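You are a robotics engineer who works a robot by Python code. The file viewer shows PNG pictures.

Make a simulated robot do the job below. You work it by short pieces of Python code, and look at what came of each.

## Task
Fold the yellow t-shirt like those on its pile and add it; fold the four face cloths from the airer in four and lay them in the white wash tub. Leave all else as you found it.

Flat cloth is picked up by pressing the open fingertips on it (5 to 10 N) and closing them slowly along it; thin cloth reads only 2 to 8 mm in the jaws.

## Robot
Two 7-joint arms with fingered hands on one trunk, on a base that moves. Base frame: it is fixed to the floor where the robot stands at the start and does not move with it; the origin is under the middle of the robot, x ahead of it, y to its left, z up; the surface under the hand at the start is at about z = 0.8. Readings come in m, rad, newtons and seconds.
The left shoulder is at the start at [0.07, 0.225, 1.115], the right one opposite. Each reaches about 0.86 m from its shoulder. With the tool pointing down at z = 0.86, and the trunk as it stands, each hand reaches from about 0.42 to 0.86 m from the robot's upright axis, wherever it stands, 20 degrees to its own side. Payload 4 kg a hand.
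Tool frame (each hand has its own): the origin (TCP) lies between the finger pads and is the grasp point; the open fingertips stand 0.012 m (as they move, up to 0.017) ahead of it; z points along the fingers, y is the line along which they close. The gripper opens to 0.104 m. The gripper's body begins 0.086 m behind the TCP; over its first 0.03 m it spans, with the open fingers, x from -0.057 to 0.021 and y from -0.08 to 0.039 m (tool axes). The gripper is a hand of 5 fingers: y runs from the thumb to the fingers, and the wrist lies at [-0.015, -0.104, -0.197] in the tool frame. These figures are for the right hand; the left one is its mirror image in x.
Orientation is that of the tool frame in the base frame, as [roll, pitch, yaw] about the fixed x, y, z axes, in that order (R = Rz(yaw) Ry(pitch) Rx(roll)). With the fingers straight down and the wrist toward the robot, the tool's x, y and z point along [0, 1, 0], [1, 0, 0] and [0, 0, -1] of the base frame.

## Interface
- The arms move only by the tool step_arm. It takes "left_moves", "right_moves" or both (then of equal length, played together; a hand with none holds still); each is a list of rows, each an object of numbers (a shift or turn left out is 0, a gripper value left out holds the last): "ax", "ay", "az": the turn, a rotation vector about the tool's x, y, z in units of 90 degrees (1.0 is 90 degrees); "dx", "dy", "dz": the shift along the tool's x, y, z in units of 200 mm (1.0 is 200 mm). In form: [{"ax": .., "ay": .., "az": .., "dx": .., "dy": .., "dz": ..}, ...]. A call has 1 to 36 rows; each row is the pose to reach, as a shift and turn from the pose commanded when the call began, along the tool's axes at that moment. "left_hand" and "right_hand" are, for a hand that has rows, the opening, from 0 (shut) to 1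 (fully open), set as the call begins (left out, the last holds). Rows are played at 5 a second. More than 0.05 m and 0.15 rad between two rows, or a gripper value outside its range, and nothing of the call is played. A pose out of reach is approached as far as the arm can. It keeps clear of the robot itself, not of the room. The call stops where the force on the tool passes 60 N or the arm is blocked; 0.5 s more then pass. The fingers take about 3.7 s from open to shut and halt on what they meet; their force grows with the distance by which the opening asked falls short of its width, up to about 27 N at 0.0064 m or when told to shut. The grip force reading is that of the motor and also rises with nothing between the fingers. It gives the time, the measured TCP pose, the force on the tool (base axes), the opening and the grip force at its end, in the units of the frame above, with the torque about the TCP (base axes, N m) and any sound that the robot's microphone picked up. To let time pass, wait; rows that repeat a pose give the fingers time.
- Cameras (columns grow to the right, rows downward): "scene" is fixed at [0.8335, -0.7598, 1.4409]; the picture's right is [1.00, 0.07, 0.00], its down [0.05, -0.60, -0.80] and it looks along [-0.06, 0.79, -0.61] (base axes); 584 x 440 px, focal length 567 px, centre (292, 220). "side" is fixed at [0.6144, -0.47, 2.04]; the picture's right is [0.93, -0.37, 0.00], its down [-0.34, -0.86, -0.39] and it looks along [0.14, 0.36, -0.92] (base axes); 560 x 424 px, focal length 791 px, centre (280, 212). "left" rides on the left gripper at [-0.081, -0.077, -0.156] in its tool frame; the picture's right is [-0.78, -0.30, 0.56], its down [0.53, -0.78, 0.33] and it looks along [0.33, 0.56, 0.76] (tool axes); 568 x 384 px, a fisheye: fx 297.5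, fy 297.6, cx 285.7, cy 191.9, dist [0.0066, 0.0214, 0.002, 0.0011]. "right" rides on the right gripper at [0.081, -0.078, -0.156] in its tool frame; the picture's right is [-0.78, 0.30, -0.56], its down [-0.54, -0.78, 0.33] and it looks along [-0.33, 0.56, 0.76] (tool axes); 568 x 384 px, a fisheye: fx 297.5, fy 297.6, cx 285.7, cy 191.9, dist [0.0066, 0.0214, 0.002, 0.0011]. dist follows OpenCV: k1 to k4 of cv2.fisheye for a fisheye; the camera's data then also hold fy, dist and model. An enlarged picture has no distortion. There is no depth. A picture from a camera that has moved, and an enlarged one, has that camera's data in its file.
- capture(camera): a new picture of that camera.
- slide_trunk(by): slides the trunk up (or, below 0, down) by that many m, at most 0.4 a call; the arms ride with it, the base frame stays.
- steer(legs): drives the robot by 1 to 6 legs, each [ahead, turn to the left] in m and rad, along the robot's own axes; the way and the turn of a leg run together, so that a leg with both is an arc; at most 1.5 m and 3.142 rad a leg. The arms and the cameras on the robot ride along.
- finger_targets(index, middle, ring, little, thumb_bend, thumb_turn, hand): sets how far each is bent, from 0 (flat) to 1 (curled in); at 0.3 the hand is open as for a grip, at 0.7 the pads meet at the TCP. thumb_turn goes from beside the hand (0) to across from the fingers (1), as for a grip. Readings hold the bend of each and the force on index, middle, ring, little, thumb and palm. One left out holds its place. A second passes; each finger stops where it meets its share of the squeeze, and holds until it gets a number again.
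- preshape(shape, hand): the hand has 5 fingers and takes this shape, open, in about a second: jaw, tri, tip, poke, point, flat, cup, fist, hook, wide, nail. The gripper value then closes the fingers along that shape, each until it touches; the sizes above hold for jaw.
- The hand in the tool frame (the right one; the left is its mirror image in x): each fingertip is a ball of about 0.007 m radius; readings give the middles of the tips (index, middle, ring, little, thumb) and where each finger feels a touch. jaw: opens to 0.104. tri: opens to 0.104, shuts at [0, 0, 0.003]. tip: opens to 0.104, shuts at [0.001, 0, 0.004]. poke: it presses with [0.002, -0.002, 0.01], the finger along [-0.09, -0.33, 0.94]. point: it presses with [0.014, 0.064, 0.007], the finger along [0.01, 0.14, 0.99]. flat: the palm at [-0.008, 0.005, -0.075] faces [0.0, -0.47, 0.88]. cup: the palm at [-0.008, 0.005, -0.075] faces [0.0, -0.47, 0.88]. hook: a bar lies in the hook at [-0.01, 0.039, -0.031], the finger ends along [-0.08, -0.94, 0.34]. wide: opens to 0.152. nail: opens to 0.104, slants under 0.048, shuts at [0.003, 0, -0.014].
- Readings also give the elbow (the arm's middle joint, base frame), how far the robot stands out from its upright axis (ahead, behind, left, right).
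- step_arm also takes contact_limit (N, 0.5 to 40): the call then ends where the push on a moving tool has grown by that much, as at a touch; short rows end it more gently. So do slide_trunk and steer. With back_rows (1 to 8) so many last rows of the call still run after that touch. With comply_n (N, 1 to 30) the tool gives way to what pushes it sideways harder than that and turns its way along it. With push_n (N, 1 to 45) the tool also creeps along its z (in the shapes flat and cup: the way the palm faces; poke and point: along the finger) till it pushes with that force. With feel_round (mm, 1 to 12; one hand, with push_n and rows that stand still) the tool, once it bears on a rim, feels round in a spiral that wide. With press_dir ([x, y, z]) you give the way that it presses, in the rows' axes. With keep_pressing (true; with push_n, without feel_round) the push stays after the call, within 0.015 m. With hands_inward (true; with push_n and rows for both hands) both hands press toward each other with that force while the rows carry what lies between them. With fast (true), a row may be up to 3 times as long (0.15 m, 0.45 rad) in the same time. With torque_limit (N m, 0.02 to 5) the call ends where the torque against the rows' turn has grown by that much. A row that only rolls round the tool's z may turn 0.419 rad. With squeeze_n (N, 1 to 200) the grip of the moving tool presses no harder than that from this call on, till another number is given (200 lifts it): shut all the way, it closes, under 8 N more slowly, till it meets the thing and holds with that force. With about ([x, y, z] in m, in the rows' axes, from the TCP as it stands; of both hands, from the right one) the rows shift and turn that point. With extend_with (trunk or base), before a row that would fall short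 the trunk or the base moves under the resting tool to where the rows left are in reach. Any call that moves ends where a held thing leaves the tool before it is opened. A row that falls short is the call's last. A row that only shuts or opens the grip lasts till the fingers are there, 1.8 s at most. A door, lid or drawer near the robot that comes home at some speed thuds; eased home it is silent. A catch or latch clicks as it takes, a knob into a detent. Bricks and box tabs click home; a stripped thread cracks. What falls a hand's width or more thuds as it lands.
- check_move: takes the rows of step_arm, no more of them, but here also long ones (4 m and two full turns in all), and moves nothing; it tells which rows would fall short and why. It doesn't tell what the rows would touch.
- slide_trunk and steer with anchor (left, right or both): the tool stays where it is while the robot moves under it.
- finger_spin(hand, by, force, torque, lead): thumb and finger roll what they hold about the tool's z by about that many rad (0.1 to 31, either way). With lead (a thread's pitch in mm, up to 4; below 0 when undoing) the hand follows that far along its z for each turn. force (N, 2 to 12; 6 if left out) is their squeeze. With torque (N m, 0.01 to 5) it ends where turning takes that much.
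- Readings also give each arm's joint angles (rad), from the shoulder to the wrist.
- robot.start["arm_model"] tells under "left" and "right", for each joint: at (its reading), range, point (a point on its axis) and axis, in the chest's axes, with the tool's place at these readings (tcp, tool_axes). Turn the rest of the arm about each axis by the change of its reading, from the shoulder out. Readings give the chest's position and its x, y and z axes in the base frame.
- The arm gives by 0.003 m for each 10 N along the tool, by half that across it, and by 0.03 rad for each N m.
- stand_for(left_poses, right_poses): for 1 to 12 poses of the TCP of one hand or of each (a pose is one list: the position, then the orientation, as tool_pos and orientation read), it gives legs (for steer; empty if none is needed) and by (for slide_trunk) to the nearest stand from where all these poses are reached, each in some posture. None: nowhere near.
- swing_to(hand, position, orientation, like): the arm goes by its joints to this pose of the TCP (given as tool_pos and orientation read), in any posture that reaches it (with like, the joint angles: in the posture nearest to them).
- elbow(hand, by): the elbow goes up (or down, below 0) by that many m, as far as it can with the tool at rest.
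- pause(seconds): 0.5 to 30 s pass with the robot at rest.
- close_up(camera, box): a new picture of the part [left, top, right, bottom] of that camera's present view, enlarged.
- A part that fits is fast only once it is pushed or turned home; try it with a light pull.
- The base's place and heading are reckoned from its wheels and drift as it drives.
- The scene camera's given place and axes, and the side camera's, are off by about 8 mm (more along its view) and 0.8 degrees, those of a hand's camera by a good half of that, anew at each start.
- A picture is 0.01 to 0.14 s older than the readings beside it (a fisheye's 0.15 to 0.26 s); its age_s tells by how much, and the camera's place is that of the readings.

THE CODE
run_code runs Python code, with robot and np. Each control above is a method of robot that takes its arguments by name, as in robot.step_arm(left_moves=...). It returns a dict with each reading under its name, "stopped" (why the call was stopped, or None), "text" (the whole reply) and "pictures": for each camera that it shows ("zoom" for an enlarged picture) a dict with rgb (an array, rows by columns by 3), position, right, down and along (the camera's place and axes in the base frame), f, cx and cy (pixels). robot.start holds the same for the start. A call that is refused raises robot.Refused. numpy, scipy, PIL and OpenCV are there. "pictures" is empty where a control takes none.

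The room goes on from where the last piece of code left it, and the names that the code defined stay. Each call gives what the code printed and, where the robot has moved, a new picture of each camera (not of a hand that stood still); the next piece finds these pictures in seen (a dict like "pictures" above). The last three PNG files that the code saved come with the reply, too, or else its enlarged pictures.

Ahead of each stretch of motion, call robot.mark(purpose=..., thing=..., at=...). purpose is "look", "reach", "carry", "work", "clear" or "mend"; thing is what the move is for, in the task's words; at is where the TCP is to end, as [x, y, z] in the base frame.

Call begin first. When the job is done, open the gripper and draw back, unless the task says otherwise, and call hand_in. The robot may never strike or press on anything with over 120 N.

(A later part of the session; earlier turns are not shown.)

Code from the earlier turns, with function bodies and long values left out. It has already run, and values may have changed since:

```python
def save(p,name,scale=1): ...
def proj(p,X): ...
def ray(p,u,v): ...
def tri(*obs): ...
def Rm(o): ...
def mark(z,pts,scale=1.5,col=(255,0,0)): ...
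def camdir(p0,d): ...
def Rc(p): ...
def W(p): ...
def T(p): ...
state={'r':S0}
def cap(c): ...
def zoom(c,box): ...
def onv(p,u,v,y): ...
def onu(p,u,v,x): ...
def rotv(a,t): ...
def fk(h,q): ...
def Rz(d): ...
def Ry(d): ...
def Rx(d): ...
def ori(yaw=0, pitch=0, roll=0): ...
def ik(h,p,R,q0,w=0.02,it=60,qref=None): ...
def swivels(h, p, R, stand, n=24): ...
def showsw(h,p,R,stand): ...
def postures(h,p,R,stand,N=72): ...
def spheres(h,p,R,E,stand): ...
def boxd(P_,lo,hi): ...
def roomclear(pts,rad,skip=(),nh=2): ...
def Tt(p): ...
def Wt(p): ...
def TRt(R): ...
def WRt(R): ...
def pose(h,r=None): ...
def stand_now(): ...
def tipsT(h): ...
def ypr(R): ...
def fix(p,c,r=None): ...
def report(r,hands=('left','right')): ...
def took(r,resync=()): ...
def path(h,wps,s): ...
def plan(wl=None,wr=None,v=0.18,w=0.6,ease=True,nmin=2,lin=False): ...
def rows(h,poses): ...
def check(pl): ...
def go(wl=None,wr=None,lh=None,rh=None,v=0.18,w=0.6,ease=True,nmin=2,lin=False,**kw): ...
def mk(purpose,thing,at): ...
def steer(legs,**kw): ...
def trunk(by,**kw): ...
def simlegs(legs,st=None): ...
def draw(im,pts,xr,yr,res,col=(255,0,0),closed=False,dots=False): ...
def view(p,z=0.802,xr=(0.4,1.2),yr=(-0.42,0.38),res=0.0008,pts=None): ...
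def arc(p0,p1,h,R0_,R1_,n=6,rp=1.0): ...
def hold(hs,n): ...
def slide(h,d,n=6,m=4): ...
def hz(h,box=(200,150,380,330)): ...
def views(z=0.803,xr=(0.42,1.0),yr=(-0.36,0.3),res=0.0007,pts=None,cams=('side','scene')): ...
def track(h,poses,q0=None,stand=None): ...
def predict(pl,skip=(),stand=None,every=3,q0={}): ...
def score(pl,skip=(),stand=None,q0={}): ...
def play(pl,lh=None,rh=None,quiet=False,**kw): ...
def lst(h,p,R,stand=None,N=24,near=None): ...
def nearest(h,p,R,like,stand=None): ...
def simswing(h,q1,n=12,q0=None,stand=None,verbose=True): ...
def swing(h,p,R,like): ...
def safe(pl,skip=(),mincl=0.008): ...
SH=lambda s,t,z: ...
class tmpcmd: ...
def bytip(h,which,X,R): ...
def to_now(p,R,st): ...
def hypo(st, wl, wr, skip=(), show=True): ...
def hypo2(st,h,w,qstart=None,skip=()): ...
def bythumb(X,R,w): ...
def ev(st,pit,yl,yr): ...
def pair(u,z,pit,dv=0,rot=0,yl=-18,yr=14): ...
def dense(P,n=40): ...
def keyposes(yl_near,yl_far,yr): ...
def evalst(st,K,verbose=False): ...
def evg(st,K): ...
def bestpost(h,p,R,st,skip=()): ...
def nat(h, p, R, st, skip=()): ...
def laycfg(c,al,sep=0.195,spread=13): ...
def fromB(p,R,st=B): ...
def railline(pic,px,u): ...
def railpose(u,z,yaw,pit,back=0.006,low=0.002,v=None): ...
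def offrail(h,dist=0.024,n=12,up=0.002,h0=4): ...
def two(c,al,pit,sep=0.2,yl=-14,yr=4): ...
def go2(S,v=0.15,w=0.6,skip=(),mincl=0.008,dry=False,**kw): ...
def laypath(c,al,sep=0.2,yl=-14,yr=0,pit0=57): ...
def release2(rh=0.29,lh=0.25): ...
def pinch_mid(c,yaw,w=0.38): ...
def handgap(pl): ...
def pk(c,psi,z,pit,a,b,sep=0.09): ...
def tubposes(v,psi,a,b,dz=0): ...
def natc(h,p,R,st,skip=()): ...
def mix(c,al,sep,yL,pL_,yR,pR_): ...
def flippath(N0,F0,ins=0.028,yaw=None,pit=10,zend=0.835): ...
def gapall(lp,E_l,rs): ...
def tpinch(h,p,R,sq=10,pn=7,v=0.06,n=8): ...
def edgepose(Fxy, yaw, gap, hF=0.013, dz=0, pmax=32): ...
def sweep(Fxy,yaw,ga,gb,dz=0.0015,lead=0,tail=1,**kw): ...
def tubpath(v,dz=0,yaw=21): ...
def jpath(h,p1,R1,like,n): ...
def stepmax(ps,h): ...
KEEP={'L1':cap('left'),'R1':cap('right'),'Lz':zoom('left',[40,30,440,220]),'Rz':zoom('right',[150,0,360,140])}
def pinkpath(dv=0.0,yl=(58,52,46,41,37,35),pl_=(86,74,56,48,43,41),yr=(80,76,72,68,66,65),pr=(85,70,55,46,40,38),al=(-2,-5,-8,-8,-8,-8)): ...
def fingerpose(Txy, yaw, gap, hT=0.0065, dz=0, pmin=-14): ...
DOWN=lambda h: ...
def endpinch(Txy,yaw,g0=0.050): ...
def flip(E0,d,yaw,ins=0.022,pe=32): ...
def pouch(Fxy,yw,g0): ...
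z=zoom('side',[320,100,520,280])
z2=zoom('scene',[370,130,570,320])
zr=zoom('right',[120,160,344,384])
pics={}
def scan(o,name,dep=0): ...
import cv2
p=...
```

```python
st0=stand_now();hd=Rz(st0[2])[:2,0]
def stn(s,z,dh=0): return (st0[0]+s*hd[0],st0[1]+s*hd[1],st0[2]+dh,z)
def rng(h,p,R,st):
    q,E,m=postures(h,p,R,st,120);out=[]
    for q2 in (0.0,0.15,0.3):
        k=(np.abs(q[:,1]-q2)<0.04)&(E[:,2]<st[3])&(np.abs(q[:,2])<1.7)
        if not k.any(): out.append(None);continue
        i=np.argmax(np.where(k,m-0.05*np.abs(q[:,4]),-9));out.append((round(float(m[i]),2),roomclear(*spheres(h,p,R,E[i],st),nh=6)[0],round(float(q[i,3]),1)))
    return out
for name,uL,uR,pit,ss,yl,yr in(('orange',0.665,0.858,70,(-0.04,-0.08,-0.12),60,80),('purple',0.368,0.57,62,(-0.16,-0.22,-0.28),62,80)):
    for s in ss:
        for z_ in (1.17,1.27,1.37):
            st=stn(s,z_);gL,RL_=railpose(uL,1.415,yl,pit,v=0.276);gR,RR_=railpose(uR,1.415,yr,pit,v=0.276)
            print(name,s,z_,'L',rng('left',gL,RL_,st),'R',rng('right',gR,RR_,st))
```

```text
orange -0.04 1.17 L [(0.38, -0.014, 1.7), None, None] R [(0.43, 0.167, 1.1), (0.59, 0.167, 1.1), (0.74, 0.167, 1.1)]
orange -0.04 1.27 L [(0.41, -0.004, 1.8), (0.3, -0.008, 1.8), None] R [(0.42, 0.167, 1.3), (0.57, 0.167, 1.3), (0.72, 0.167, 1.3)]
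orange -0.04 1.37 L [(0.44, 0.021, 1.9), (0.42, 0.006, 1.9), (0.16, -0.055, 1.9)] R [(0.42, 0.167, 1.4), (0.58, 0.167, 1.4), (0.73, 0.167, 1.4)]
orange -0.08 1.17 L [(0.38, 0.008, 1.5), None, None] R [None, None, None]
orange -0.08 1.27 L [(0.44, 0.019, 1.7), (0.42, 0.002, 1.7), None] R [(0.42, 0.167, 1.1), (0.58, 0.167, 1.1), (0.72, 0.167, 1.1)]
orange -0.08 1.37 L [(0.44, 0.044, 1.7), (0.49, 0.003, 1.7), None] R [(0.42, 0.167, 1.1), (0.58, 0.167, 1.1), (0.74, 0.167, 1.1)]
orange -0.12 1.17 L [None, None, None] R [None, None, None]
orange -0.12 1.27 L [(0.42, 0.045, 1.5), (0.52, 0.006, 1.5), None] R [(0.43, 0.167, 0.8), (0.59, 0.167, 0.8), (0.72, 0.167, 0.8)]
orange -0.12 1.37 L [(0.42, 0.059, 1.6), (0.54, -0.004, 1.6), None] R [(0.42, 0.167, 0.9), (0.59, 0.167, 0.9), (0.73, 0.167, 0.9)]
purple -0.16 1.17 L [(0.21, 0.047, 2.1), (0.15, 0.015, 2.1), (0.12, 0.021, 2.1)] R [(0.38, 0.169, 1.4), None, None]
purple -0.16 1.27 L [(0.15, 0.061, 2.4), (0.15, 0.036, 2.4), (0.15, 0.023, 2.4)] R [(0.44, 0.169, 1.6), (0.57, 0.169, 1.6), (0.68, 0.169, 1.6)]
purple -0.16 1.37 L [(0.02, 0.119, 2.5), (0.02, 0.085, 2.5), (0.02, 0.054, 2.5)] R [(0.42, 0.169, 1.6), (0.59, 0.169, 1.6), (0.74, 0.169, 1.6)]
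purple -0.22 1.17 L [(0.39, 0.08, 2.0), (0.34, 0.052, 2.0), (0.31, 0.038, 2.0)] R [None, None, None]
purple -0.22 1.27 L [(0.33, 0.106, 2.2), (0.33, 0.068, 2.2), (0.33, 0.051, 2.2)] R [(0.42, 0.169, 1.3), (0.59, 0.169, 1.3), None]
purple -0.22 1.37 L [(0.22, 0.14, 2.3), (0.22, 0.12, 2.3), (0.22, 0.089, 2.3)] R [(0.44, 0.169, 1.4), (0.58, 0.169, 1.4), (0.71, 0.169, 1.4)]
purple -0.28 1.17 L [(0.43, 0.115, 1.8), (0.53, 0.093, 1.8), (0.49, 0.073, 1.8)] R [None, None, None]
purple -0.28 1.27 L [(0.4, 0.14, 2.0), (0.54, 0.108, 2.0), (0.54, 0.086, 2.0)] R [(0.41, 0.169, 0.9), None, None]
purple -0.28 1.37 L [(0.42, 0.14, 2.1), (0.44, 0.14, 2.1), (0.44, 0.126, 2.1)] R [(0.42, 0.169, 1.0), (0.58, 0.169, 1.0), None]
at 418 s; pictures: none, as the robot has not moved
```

```python
st=stn(-0.12,1.27)
def show(h,p,yaw,pit,st,skip=('table',)):
    o=nat(h,np.array(p),ori(yaw,pit),st,skip=skip);print('  ',h,p,yaw,pit,None if o is None else (float(o[0]),o[1],o[2],o[3]))
for u0 in (0.63,0.585):
    print('strip from',u0)
    show('left',(u0+0.025,-0.02,0.93),45,45,st);show('right',(u0+0.23,-0.04,0.93),62,38,st)
    show('left',(u0+0.03,0.095,0.828),52,22,st);show('right',(u0+0.235,0.08,0.828),68,20,st)
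    show('right',(u0+0.245,0.03,0.814),-3,-7,st);show('right',(u0+0.025,0.045,0.84),0,35,st);show('right',(u0+0.03,0.02,0.818),20,32,st)
for s in (0.0,0.03,0.05):
    print('tub s',s);st=stn(s,1.27)
    for p,yaw,pit in (((1.0,0.175,1.01),24,27),((1.10,0.18,0.918),24,32),((1.046,0.175,0.853),23,21),((1.02,0.172,0.834),22,15)): show('right',p,yaw,pit,st,('table','tub'))
```

```text
strip from 0.63
   left (0.655, -0.02, 0.93) 45 45 None
   right (0.86, -0.04, 0.93) 62 38 (0.54, (0.058, 'counter6'), array([ 0.49, -0.32,  0.96]), array([ 0.2,  0.1,  0.4,  1.6,  1. , -0.9, -1. ]))
   left (0.66, 0.095, 0.828) 52 22 None
   right (0.865, 0.08, 0.828) 68 20 (0.55, (0.05, 'tub15'), array([ 0.56, -0.25,  1.01]), array([ 0.6,  0.1,  0.1,  1. ,  0.8, -0.8, -0.9]))
   right (0.875, 0.03, 0.814) -3 -7 (0.53, (0.023, 'tub15'), array([ 0.58, -0.21,  1.05]), array([ 0.8,  0.1, -0.2,  0.8, -0.2, -1.2,  1. ]))
   right (0.655, 0.045, 0.84) 0 35 (0.43, (0.114, 'counter5'), array([ 0.45, -0.28,  0.95]), array([ 0.2,  0. , -0.8,  1.5, -1.1, -1.6,  1.5]))
   right (0.66, 0.02, 0.818) 20 32 (0.55, (0.097, 'counter5'), array([ 0.42, -0.36,  0.94]), array([-0. ,  0.1, -0.6,  1.7, -1. , -1.1,  1.3]))
strip from 0.585
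   left (0.61, -0.02, 0.93) 45 45 None
   right (0.815, -0.04, 0.93) 62 38 (0.59, (0.045, 'counter6'), array([ 0.46, -0.36,  0.95]), array([ 0.1,  0.2,  0.3,  1.7,  1. , -0.8, -0.8]))
   left (0.615, 0.095, 0.828) 52 22 (0.45, (0.087, 'handle5'), array([0.23, 0.13, 1.02]), array([ 0.7,  0. , -1.5,  1.4, -0.3, -1.4,  1.6]))
   right (0.82, 0.08, 0.828) 68 20 (0.58, (0.083, 'counter5'), array([ 0.54, -0.28,  0.98]), array([ 0.4,  0.2, -0. ,  1.2,  0.8, -0.8, -0.7]))
   right (0.83, 0.03, 0.814) -3 -7 (0.54, (0.064, 'tub15'), array([ 0.57, -0.23,  1.02]), array([ 0.6,  0.1, -0.3,  1.1, -0.1, -1.4,  1. ]))
   right (0.61, 0.045, 0.84) 0 35 (0.33, (0.12, 'counter5'), array([ 0.44, -0.28,  0.95]), array([ 0.2,  0. , -0.9,  1.5, -1.1, -1.7,  1.6]))
   right (0.615, 0.02, 0.818) 20 32 (0.56, (0.1, 'counter5'), array([ 0.42, -0.37,  0.94]), array([-0. ,  0.2, -0.7,  1.7, -1.1, -1.2,  1.4]))
tub s 0.0
   right (1.0, 0.175, 1.01) 24 27 (0.56, (0.052, 'rail16'), array([ 0.66, -0.15,  1.03]), array([ 0.7,  0.2, -0.2,  1.3, -0.3, -1. ,  0.6]))
   right (1.1, 0.18, 0.918) 24 32 (0.53, (0.052, 'back15'), array([ 0.7 , -0.11,  1.08]), array([ 0.9,  0.2, -0.2,  0.6, -0.6, -0.4,  0.9]))
   right (1.046, 0.175, 0.853) 23 21 (0.54, (0.093, 'back15'), array([ 0.68, -0.12,  1.06]), array([ 0.8,  0.1, -0.3,  0.6, -0.4, -0.6,  0.8]))
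   right (1.02, 0.172, 0.834) 22 15 (0.55, (0.111, 'back15'), array([ 0.68, -0.12,  1.05]), array([ 0.8,  0.1, -0.3,  0.7, -0.3, -0.7,  0.8]))
tub s 0.03
   right (1.0, 0.175, 1.01) 24 27 (0.57, (0.052, 'rail16'), array([ 0.67, -0.14,  1.01]), array([ 0.6,  0.2, -0.2,  1.5, -0.3, -1.1,  0.6]))
   right (1.1, 0.18, 0.918) 24 32 (0.55, (0.052, 'back15'), array([ 0.69, -0.11,  1.04]), array([ 0.7,  0.1, -0.1,  0.9, -0.5, -0.5,  0.7]))
   right (1.046, 0.175, 0.853) 23 21 (0.53, (0.093, 'back15'), array([ 0.68, -0.12,  1.02]), array([ 0.7,  0.1, -0.2,  0.9, -0.4, -0.7,  0.7]))
   right (1.02, 0.172, 0.834) 22 15 (0.55, (0.111, 'back15'), array([ 0.68, -0.13,  1.02]), array([ 0.6,  0.1, -0.2,  0.9, -0.3, -0.8,  0.7]))
tub s 0.05
   right (1.0, 0.175, 1.01) 24 27 (0.52, (0.052, 'rail16'), array([ 0.67, -0.13,  1.  ]), array([ 0.5,  0.1, -0.1,  1.6, -0.3, -1.1,  0.5]))
   right (1.1, 0.18, 0.918) 24 32 (0.55, (0.052, 'back15'), array([ 0.7 , -0.12,  1.02]), array([ 0.7,  0.1, -0.1,  1. , -0.4, -0.5,  0.6]))
   right (1.046, 0.175, 0.853) 23 21 (0.54, (0.093, 'back15'), array([ 0.68, -0.13,  1.01]), array([ 0.6,  0.1, -0.1,  1. , -0.3, -0.7,  0.6]))
   right (1.02, 0.172, 0.834) 22 15 (0.52, (0.111, 'back15'), array([ 0.67, -0.12,  1.  ]), array([ 0.6,  0.1, -0.1,  1.1, -0.3, -0.8,  0.6]))
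at 418 s; pictures: none, as the robot has not moved
```

```python
STB=stand_now()
gL,RL_=railpose(0.666,1.415,60,69,v=0.276);gR,RR_=railpose(0.858,1.415,74,69,v=0.276)
mk('reach','orange face cloth',gR)
r=steer([[-0.12,0]])
```

```text
t 419.9 stopped: None stand [ 0.175 -0.233 43.15   1.27 ]
  left [0.3806 0.1598 0.8859] ypr [29.8 50.2  0.1] F [-0.2  1.   2.2] w 0.026 gf 0.1 ff [0.1, 0.1, 0.0, 0.0, 0.0, 0.1] elbow [-0.111 -0.005  0.996] q [-0.49  0.45 -0.39  2.05 -1.68 -0.31  1.89]
  right [ 0.893  -0.032   0.9672] ypr [21.4 26.   0. ] F [-0.6 -0.1  0. ] w 0.0419 gf 0.1 ff [0.0, 0.1, 0.1, 0.0, 0.1, 0.0] elbow [ 0.596 -0.379  1.021] q [ 0.43  0.56 -0.37  1.68 -0.1  -1.08  0.86]
at 420 s; pictures: scene, right, left, side
```

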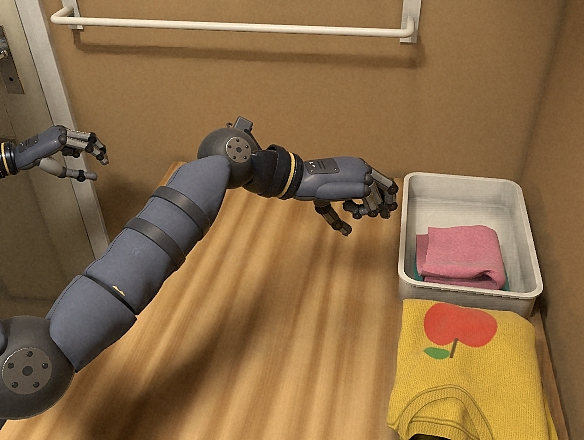

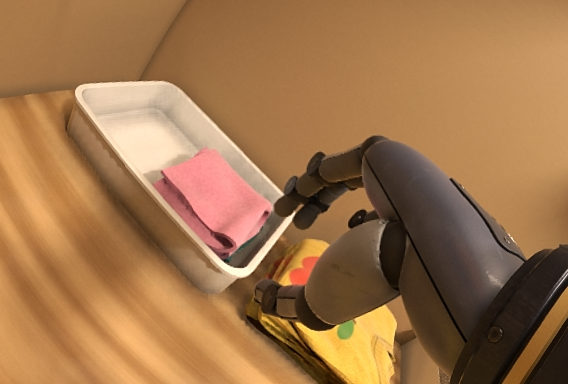

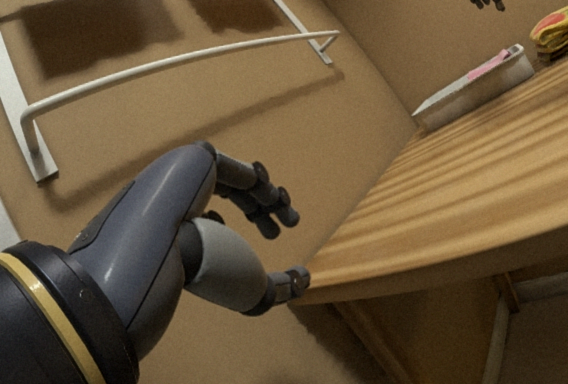

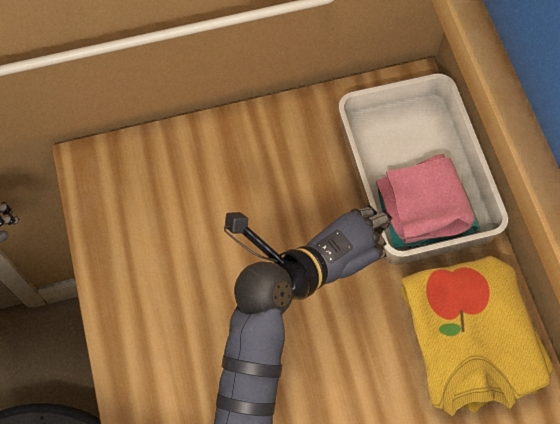

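```python
def odo(box=None,cam='scene',hs=('left','right'),fn='a.png'):
    P=np.vstack([tipsT(h) for h in hs]);c=cap(cam);px=proj(c,P);lo=px.min(0)-25;hi=px.max(0)+25
    zz=zoom(cam,[max(0,lo[0]),max(0,lo[1]),min(c['rgb'].shape[1],hi[0]),min(c['rgb'].shape[0],hi[1])])
    im=cv2.resize(np.ascontiguousarray(zz['rgb']),None,fx=1.5,fy=1.5,interpolation=cv2.INTER_CUBIC)
    for x,y in proj(zz,P)*1.5: cv2.circle(im,(int(x),int(y)),3,(0,255,0),-1)
    save(im,fn,1)
odo(hs=('right',),fn='a.png');odo(hs=('left',),fn='b.png')
preL=gL-RL_[:,2]*0.06;preR=gR-RR_[:,2]*0.06
wl=[(np.array([0.46,0.13,0.99]),ori(40,64)),(np.array([0.55,0.13,1.20]),ori(52,78)),(np.array([0.605,0.175,1.385]),ori(58,72)),(preL,RL_)]
wr=[(np.array([0.87,0.0,1.06]),ori(36,44)),(np.array([0.84,0.08,1.23]),ori(56,62)),(np.array([0.835,0.17,1.39]),ori(70,68)),(preR,RR_)]
pl=plan(wl,wr,v=0.22,w=0.7);print(len(pl['left']),handgap(pl));predict(pl,every=2);check(pl)
print(nat('right',gR,RR_,stand_now()),natc('left',gL,RL_,stand_now()))
```

```text
17 0.053
left 1 [0.403 0.149 0.912] elbow [-0.09 -0.03  0.98] q [-0.47  0.35 -0.42  2.08 -1.69 -0.34  1.79] err 0.0 0.0 (0.16, 'rail15')
left 3 [0.454 0.13  0.98 ] elbow [-0.03 -0.07  0.96] q [-0.39  0.14 -0.52  2.1  -1.79 -0.45  1.64] err 0.0 0.0 (0.151, 'rail15')
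left 5 [0.494 0.13  1.056] elbow [ 0.04 -0.1   0.95] q [-0.31 -0.08 -0.54  2.12 -1.76 -0.43  1.39] err 0.0 0.0 (0.142, 'rail15')
left 7 [0.527 0.13  1.138] elbow [ 0.11 -0.13  0.96] q [-0.2  -0.29 -0.57  2.12 -1.75 -0.41  1.16] err 0.0 0.0 (0.153, 'rail15')
left 9 [0.557 0.131 1.22 ] elbow [ 0.18 -0.11  0.97] q [ 0.02 -0.39 -0.64  2.08 -1.6  -0.57  0.87] err 0.0 0.0 (0.151, 'rail215')
left 11 [0.58  0.146 1.306] elbow [ 0.27 -0.03  1.  ] q [ 0.42 -0.39 -0.67  2.03 -1.26 -0.93  0.55] err 0.0 0.0 (0.133, 'rail215')
left 13 [0.604 0.174 1.383] elbow [0.33 0.04 1.07] q [ 0.8  -0.39 -0.6   1.88 -1.07 -1.18  0.47] err 0.0 0.0 (0.106, 'rail215')
left 15 [0.631 0.216 1.431] elbow [0.36 0.07 1.13] q [ 1.04 -0.38 -0.48  1.68 -0.96 -1.22  0.47] err 0.0 0.0 (0.069, 'rail215')
left 16 [0.635 0.222 1.437] elbow [0.36 0.07 1.14] q [ 1.07 -0.38 -0.46  1.65 -0.95 -1.21  0.48] err 0.0 0.0 (0.065, 'rail215')
right 1 [ 0.887 -0.025  0.991] elbow [ 0.59 -0.39  1.02] q [ 0.41  0.59 -0.37  1.75 -0.11 -1.01  0.86] err 0.0 0.0 (0.058, 'scoop5')
right 3 [ 0.872 -0.003  1.051] elbow [ 0.6  -0.41  1.03] q [ 0.39  0.65 -0.36  1.85 -0.13 -0.83  0.85] err 0.0 0.0 (0.048, 'scoop5')
right 5 [0.858 0.023 1.114] elbow [ 0.61 -0.41  1.05] q [ 0.46  0.69 -0.37  1.9  -0.06 -0.72  0.82] err 0.0 0.0 (0.06, 'scoop5')
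right 7 [0.845 0.054 1.179] elbow [ 0.64 -0.4   1.07] q [ 0.58  0.71 -0.42  1.88  0.05 -0.61  0.78] err 0.0 0.0 (0.085, 'scoop5')
right 9 [0.839 0.089 1.247] elbow [ 0.66 -0.37  1.1 ] q [ 0.77  0.72 -0.5   1.81  0.19 -0.49  0.73] err 0.0 0.0 (0.125, 'scoop5')
right 11 [0.836 0.126 1.32 ] elbow [ 0.69 -0.34  1.15] q [ 1.04  0.72 -0.66  1.67  0.4  -0.43  0.66] err 0.0 0.0 (0.168, 'rail215')
right 13 [0.835 0.169 1.388] elbow [ 0.7  -0.31  1.22] q [ 1.34  0.67 -0.88  1.45  0.68 -0.29  0.55] err 0.0 0.0 (0.129, 'rail215')
right 15 [0.84  0.21  1.432] elbow [ 0.7  -0.28  1.3 ] q [ 1.64  0.61 -1.23  1.19  1.03 -0.1   0.44] err 0.0 0.0 (0.092, 'rail215')
right 16 [0.841 0.216 1.437] elbow [ 0.7  -0.28  1.31] q [ 1.7   0.59 -1.33  1.15  1.1  -0.05  0.44] err 0.0 0.0 (0.088, 'rail215')
17 rows: every row is in reach
left fingertips at the last pose, as now bent (base frame): [[0.671, 0.155, 1.453], [0.656, 0.166, 1.453], [0.605, 0.123, 1.449], [0.591, 0.125, 1.451], [0.654, 0.148, 1.415]]
right fingertips at the last pose, as now bent (base frame): [[0.859, 0.138, 1.46], [0.875, 0.132, 1.46], [0.864, 0.063, 1.449], [0.872, 0.052, 1.449], [0.858, 0.115, 1.407]]
(np.float64(0.54), (0.031, 'rail215'), array([ 0.64, -0.15,  1.23]), array([ 1.4,  0.1, -0.3,  0.8,  1.3, -0.5, -0.7])) (np.float64(0.49), (0.012, 'rail215'), array([0.3 , 0.21, 1.23]), array([ 1.4,  0.1, -1. ,  1.5, -0.5, -1.5,  1. ]))
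at 420 s; pictures: scene, side, a.png, b.png
```

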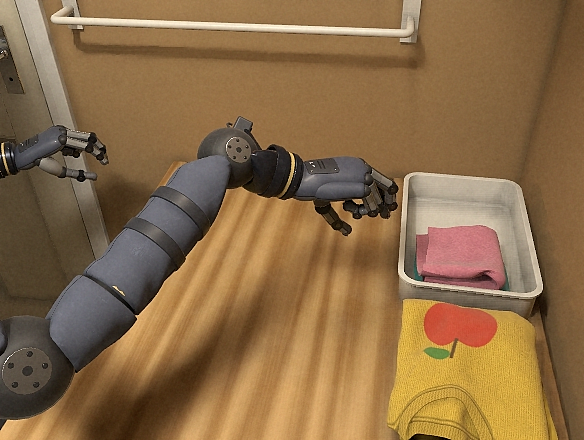

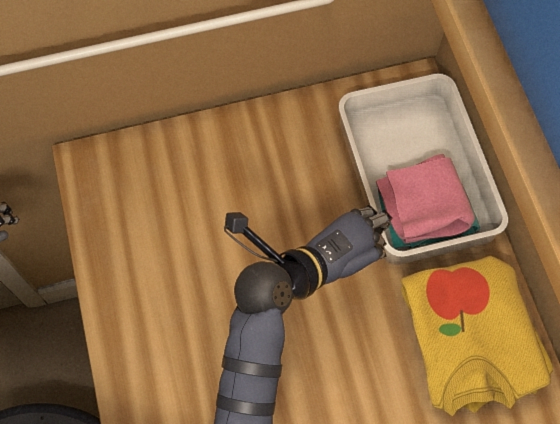

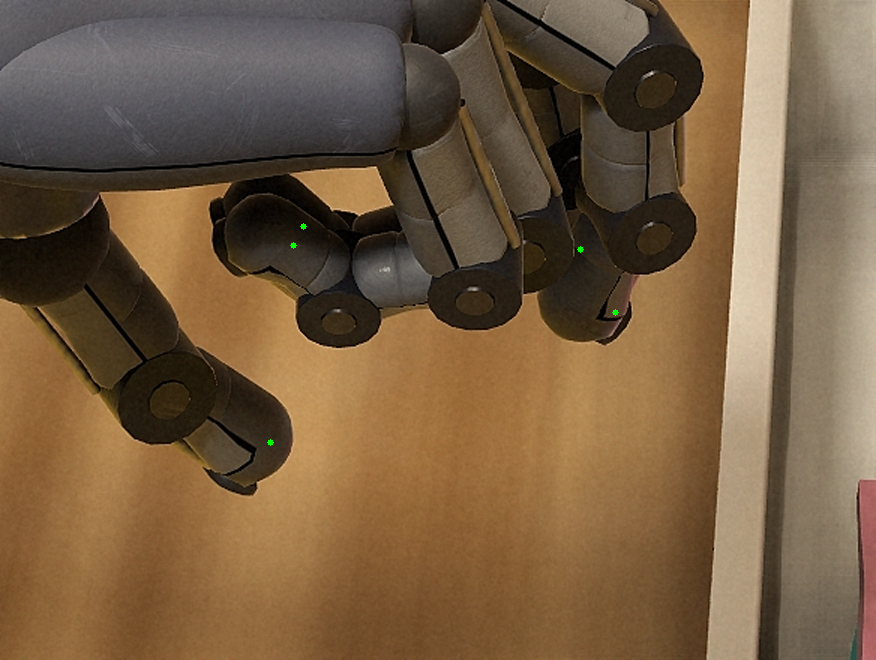

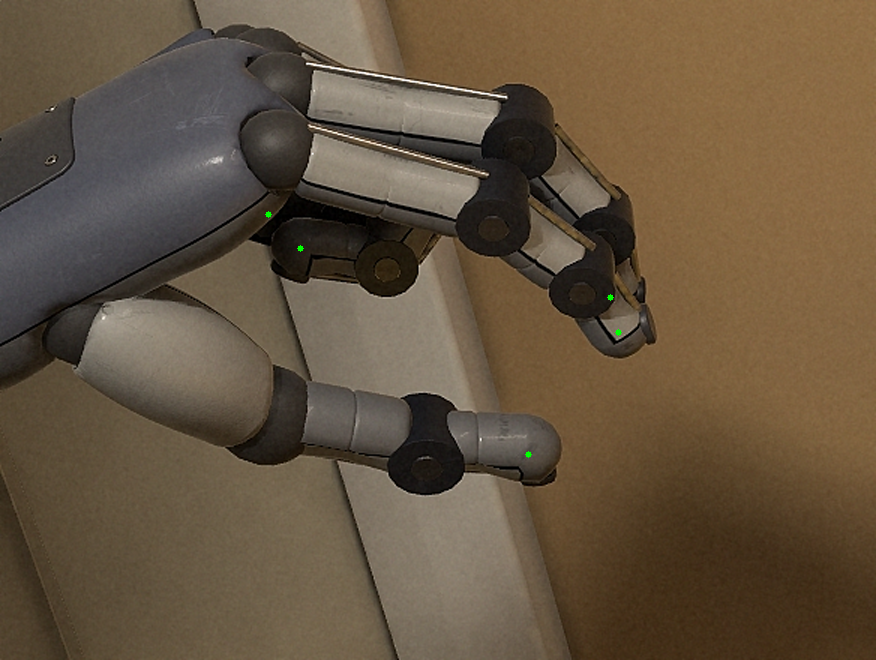

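```python
r=play(safe(pl),lh=0.40,rh=0.40)
print(tipsT('left').round(3),tipsT('right').round(3))
cl=cap('left');cr=cap('right')
for c,fn in((cl,'a.png'),(cr,'b.png')):
    im=cv2.resize(np.ascontiguousarray(c['rgb']),None,fx=2,fy=2,interpolation=cv2.INTER_CUBIC)
    for u in np.arange(0.5,0.961,0.02):
        x,y=proj(c,np.array([u,0.276,1.415]))*2;cv2.circle(im,(int(x),int(y)),2,(0,255,0),-1)
        if abs(u*10-round(u*10))<1e-6: cv2.putText(im,'%.1f'%u,(int(x),int(y)-6),0,0.4,(0,255,0),1)
    save(im,fn,1)
```

```text
{'left': ((0.065, 'rail215'), 'err 0.000', 'dq 0.21', 'lim 0.01', array([0.36, 0.07, 1.14]), array([ 1.07, -0.38, -0.46,  1.65, -0.95, -1.21,  0.48])), 'right': ((0.048, 'scoop5'), 'err 0.000', 'dq 0.18', 'lim 0.62', array([ 0.7 , -0.28,  1.31]), array([ 1.7 ,  0.59, -1.33,  1.15,  1.1 , -0.05,  0.44]))}
t 423.8 stopped: None stand [ 0.177 -0.232 43.163  1.27 ]
  left [0.6372 0.2229 1.4359] ypr [60.1 69.   0.2] F [-0.6  2.   3.1] w 0.0407 gf 0.1 ff [0.0, 0.0, 0.0, 0.2, 0.1, 0.0] elbow [0.325 0.186 1.211] q [ 1.35 -0.02 -0.86  1.64 -0.58 -1.55  0.83]
  right [0.843  0.2165 1.4359] ypr [73.8 69.   0.3] F [ 0.4 -1.7  0.5] w 0.0419 gf 0.1 ff [0.0, 0.0, 0.1, 0.1, 0.0, 0.0] elbow [ 0.702 -0.278  1.306] q [ 1.68  0.59 -1.3   1.15  1.09 -0.07  0.42]
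  extra {"left joints allow a turn about the tool's z of": [3.665, -0.873], "right joints allow a turn about the tool's z of": [0.0, 0.0]}
[[0.652 0.231 1.461]
 [0.636 0.24  1.46 ]
 [0.588 0.189 1.449]
 [0.575 0.189 1.451]
 [0.634 0.215 1.408]] [[0.84  0.231 1.461]
 [0.856 0.228 1.46 ]
 [0.853 0.158 1.449]
 [0.861 0.148 1.449]
 [0.84  0.209 1.407]]
at 424 s; pictures: scene, right, left, side, a.png, b.png
```

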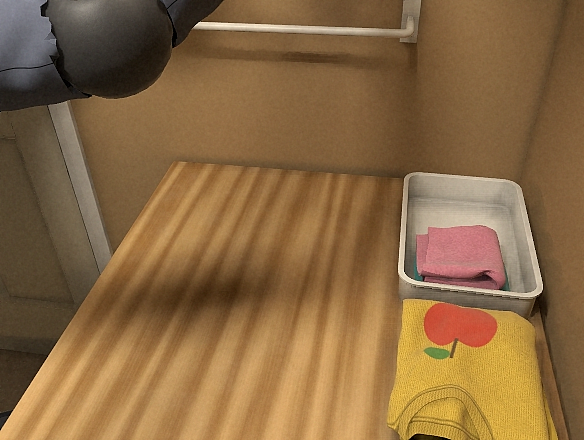

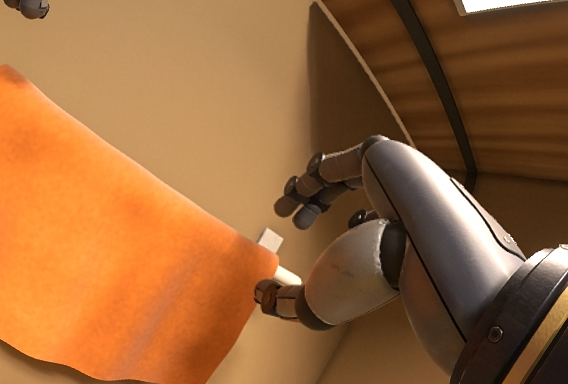

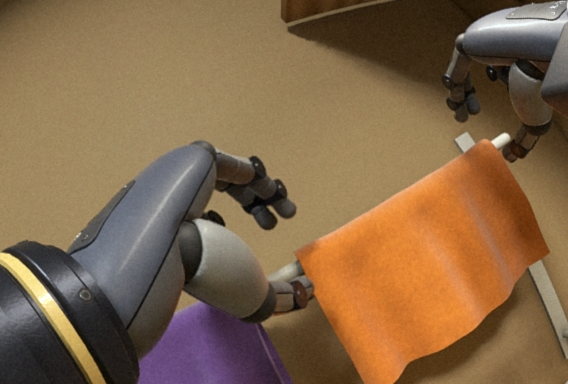

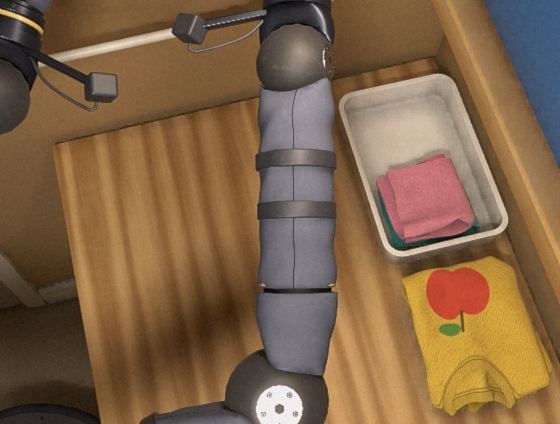

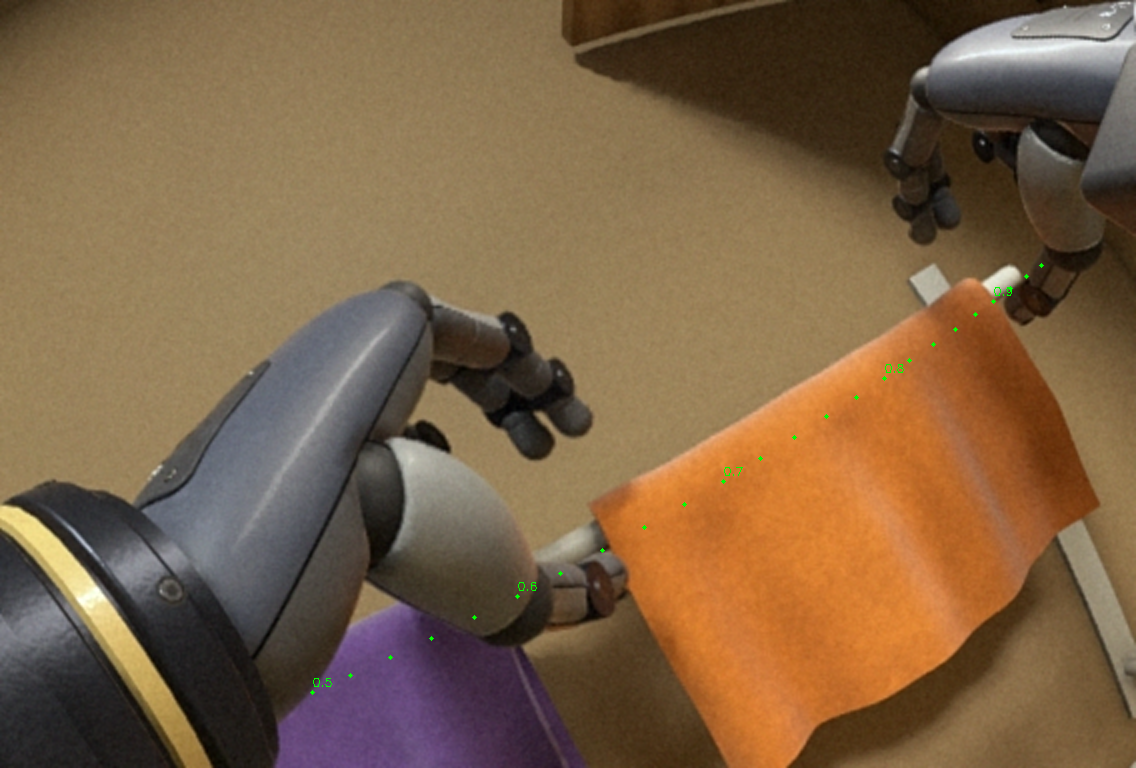

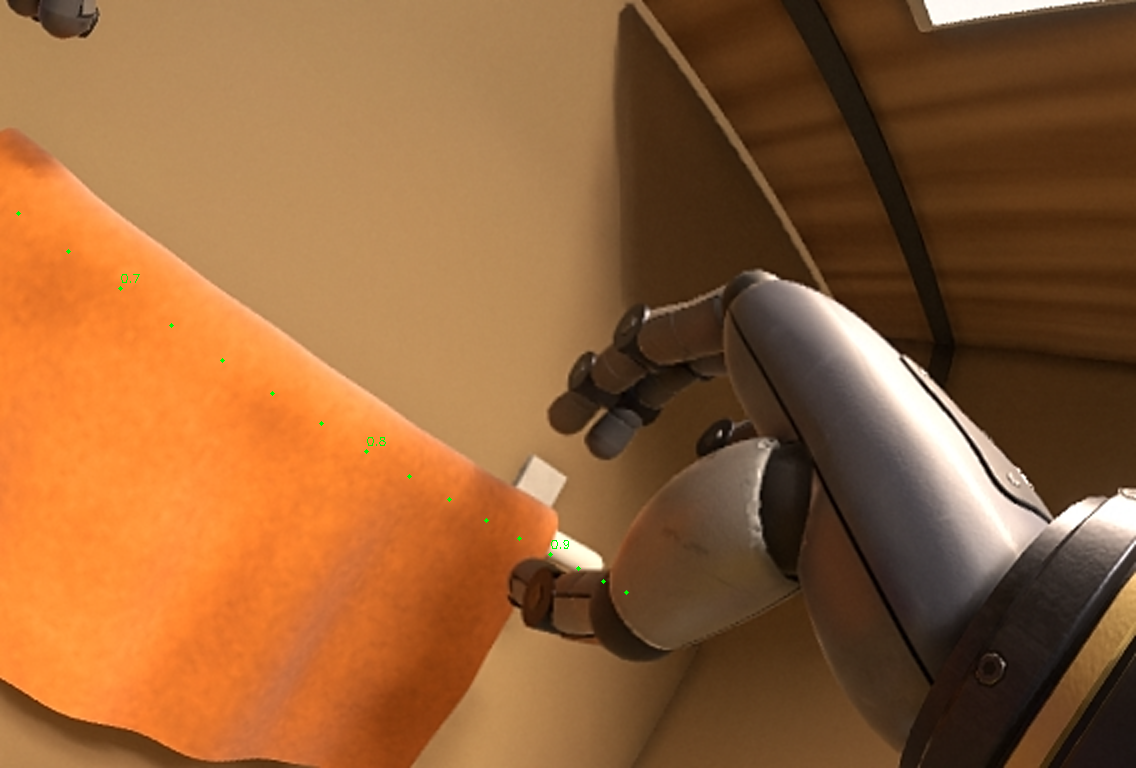

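```python
zl=zoom('left',[255,225,335,305]);save(zl['rgb'],'a.png',1.5)
zr=zoom('right',[240,230,320,310]);save(zr['rgb'],'b.png',1.5)
save(KEEP['Lz']['rgb'],'c.png',2)
```

```text
at 424 s; pictures: a.png, b.png, c.png
```

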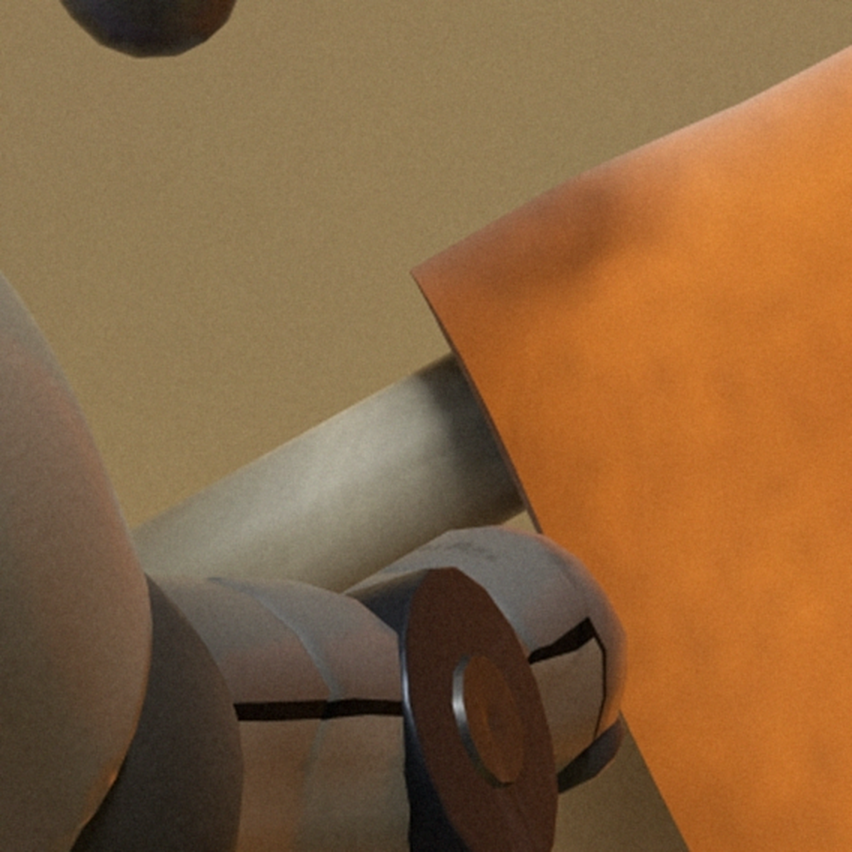

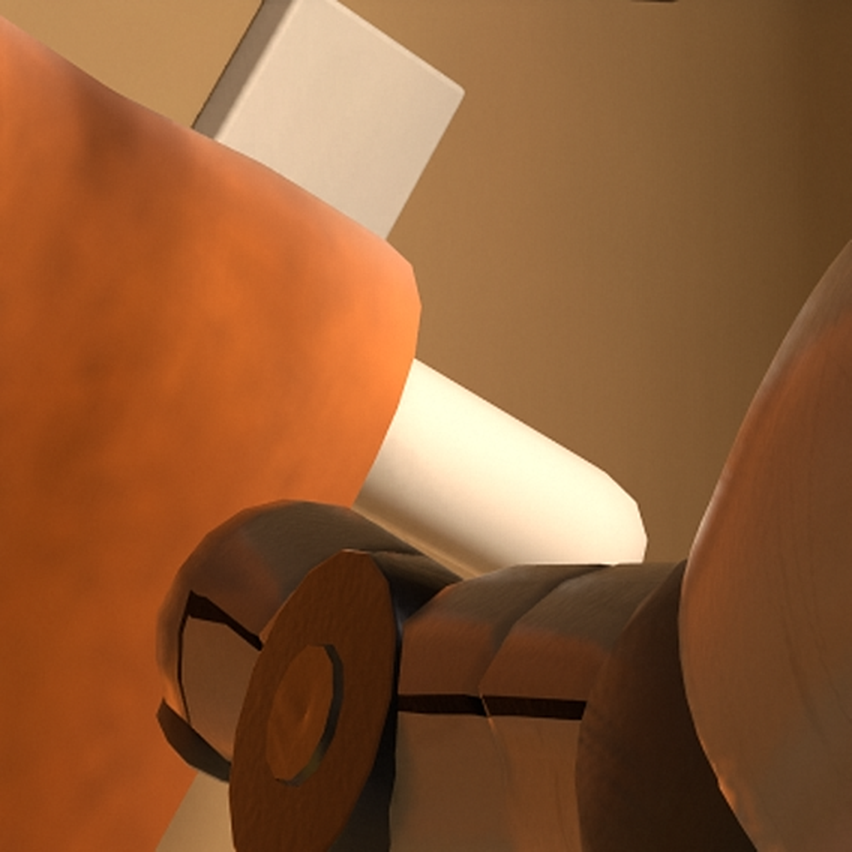

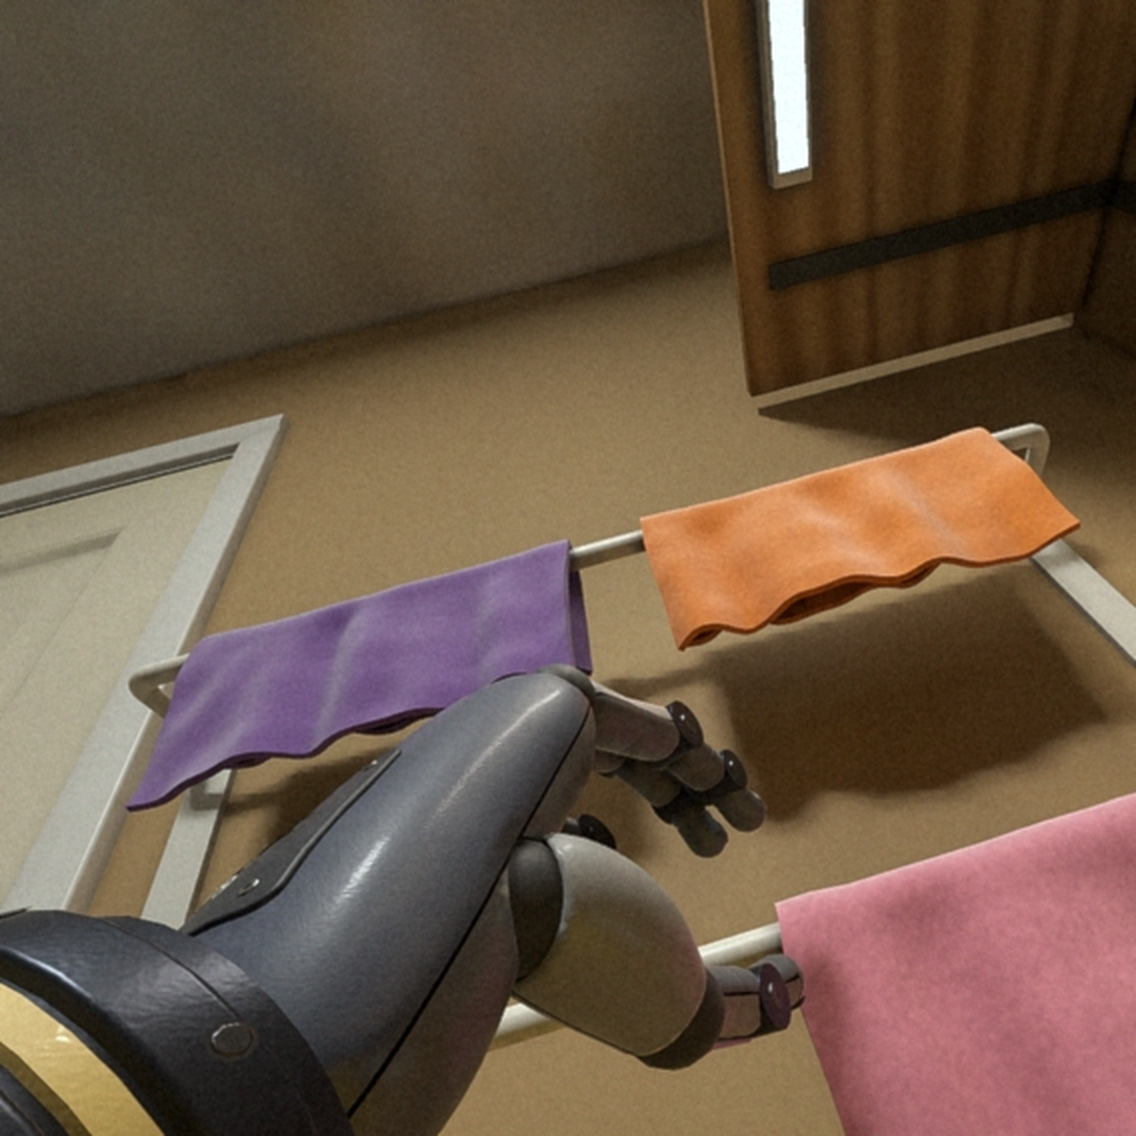

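```python
for v_ in (0.272,0.277,0.282):
    print(v_,'L',onv(zl,410/1.5,470/1.5,v_).round(4),'R',onv(zr,470/1.5,480/1.5,v_).round(4),'keep',onv(KEEP['Lz'],607/2,551/2,v_).round(4),onv(KEEP['Lz'],1012/2,438/2,v_).round(4),'keep lower',onv(KEEP['Lz'],745/2,946/2,v_).round(4))
print('left edge',onv(zl,487/1.5,430/1.5,0.266).round(4),'right edge',onv(zr,392/1.5,430/1.5,0.266).round(4))
print('rail dia',np.linalg.norm(onv(zl,452/1.5,355/1.5,0.277)-onv(zl,523/1.5,512/1.5,0.277)))
print('right end',tri((cl,1003/2,276/2),(zr,520/1.5,505/1.5)))
```

```text
0.272 L [0.636  0.272  1.4211] R [0.9058 0.272  1.4189] keep [0.6151 0.272  1.4074] [0.901  0.272  1.4057] keep lower [0.6303 0.272  1.1198]
0.277 L [0.6364 0.277  1.4211] R [0.9106 0.277  1.4189] keep [0.6146 0.277  1.4157] [0.9068 0.277  1.4139] keep lower [0.6302 0.277  1.1218]
0.282 L [0.6367 0.282  1.4212] R [0.9155 0.282  1.4189] keep [0.6142 0.282  1.4239] [0.9125 0.282  1.4221] keep lower [0.63   0.282  1.1238]
left edge [0.6424 0.266  1.4209] right edge [0.8891 0.266  1.4194]
rail dia 0.013776660719007074
right end (array([0.89512792, 0.25490521, 1.42135414]), [0.0021, 0.0021])
at 424 s; pictures: none, as the robot has not moved
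```

```python
gL,RL_=railpose(0.668,1.420,60,69,v=0.278);gR,RR_=railpose(0.865,1.420,74,69,v=0.278)
S=[((gL-RL_[:,2]*0.045,RL_),(gR-RR_[:,2]*0.045,RR_)),((gL,RL_),(gR,RR_))]
go2(S,v=0.07,dry=True)
OFF=[mix((0.755,0.20,1.435),-1,0.204,57,68,72,68),mix((0.735,0.11,1.39),-2,0.204,50,64,68,62),mix((0.705,-0.01,1.23),-2,0.204,42,56,62,52),mix((0.672,-0.12,1.02),-2,0.204,36,46,58,40)]
go2(S+OFF,v=0.2,dry=True)
```

```text
rows 6 camgap 0.100 sep 0.198..0.208
left 2 [0.65  0.247 1.435] elbow [0.32 0.19 1.21] q [ 1.35 -0.   -0.85  1.57 -0.57 -1.48  0.87] err 0.0 0.0 (0.041, 'rail215')
left 5 [0.665 0.273 1.42 ] elbow [0.32 0.19 1.21] q [ 1.34  0.02 -0.85  1.5  -0.58 -1.4   0.92] err 0.0 0.0 (0.012, 'rail215')
right 2 [0.856 0.244 1.435] elbow [ 0.69 -0.25  1.35] q [ 1.85  0.5  -1.66  0.96  1.19  0.12  0.57] err 0.0 0.0 (0.061, 'rail215')
right 5 [0.863 0.272 1.42 ] elbow [ 0.67 -0.22  1.35] q [ 1.85  0.38 -1.78  0.79  1.16  0.22  0.7 ] err 0.0 0.0 (0.03, 'rail215')
every row is in reach
rows 20 camgap 0.101 sep 0.199..0.207
left 2 [0.665 0.271 1.421] elbow [0.32 0.19 1.21] q [ 1.34  0.02 -0.85  1.51 -0.57 -1.4   0.92] err 0.0 0.0 (0.013, 'rail215')
left 5 [0.644 0.159 1.421] elbow [0.34 0.16 1.2 ] q [ 1.33 -0.1  -0.89  1.72 -0.55 -1.62  0.81] err 0.0 0.0 (0.074, 'rail5')
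left 8 [0.623 0.073 1.35 ] elbow [0.34 0.13 1.16] q [ 1.19 -0.17 -1.02  1.91 -0.6  -1.79  0.81] err 0.0 0.0 (0.085, 'rail5')
left 11 [0.607 0.007 1.251] elbow [0.33 0.11 1.1 ] q [ 1.   -0.2  -1.24  2.01 -0.69 -1.87  0.92] err 0.0 0.0 (0.109, 'rail5')
left 14 [ 0.59  -0.052  1.152] elbow [0.31 0.08 1.06] q [ 0.83 -0.21 -1.46  1.99 -0.78 -1.9   1.06] err 0.0 0.0 (0.144, 'rail5')
left 17 [ 0.574 -0.104  1.049] elbow [0.27 0.05 1.02] q [ 0.66 -0.2  -1.65  1.87 -0.84 -1.87  1.25] err 0.0 0.0 (0.171, 'handle5')
left 19 [ 0.57  -0.116  1.02 ] elbow [0.26 0.05 1.01] q [ 0.62 -0.19 -1.7   1.83 -0.85 -1.85  1.3 ] err 0.0 0.0 (0.174, 'handle5')
right 2 [0.863 0.271 1.421] elbow [ 0.67 -0.22  1.35] q [ 1.85  0.39 -1.77  0.8   1.16  0.21  0.68] err 0.0 0.0 (0.031, 'rail215')
right 5 [0.849 0.153 1.421] elbow [ 0.71 -0.33  1.28] q [ 1.55  0.76 -1.09  1.4   0.93 -0.28  0.49] err 0.0 0.0 (0.144, 'rail215')
right 8 [0.827 0.066 1.35 ] elbow [ 0.7  -0.42  1.23] q [ 1.31  1.02 -0.94  1.79  0.73 -0.44  0.71] err 0.0 0.0 (0.224, 'rail215')
right 11 [ 0.81  -0.     1.251] elbow [ 0.67 -0.5   1.21] q [ 0.96  1.24 -0.81  2.03  0.47 -0.43  0.97] err 0.0 0.0 (0.203, 'scoop5')
right 14 [ 0.794 -0.059  1.152] elbow [ 0.63 -0.56  1.22] q [ 0.45  1.42 -0.59  2.16 -0.01 -0.36  1.42] err 0.0 0.0 (0.214, 'scoop5')
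right 17 [ 0.778 -0.111  1.049] elbow [ 0.62 -0.58  1.25] q [-0.05  1.53 -0.44  2.16 -0.69 -0.42  2.05] err 0.0 0.0 (0.186, 'scoop9')
right 19 [ 0.774 -0.124  1.02 ] elbow [ 0.62 -0.58  1.24] q [-0.11  1.52 -0.47  2.14 -0.81 -0.44  2.14] err 0.0 0.0 (0.169, 'counter12')
left hand would fall short: row 17, 18, 19, 20 (row 17: the arm would meet the robot's body; short by 0.012 m and 0.017 rad; the last pose is in reach with the trunk moved by 0.15 m; with extend_with the robot looks for a place from which the rows are in reach)
at 424 s; pictures: scene, side
```

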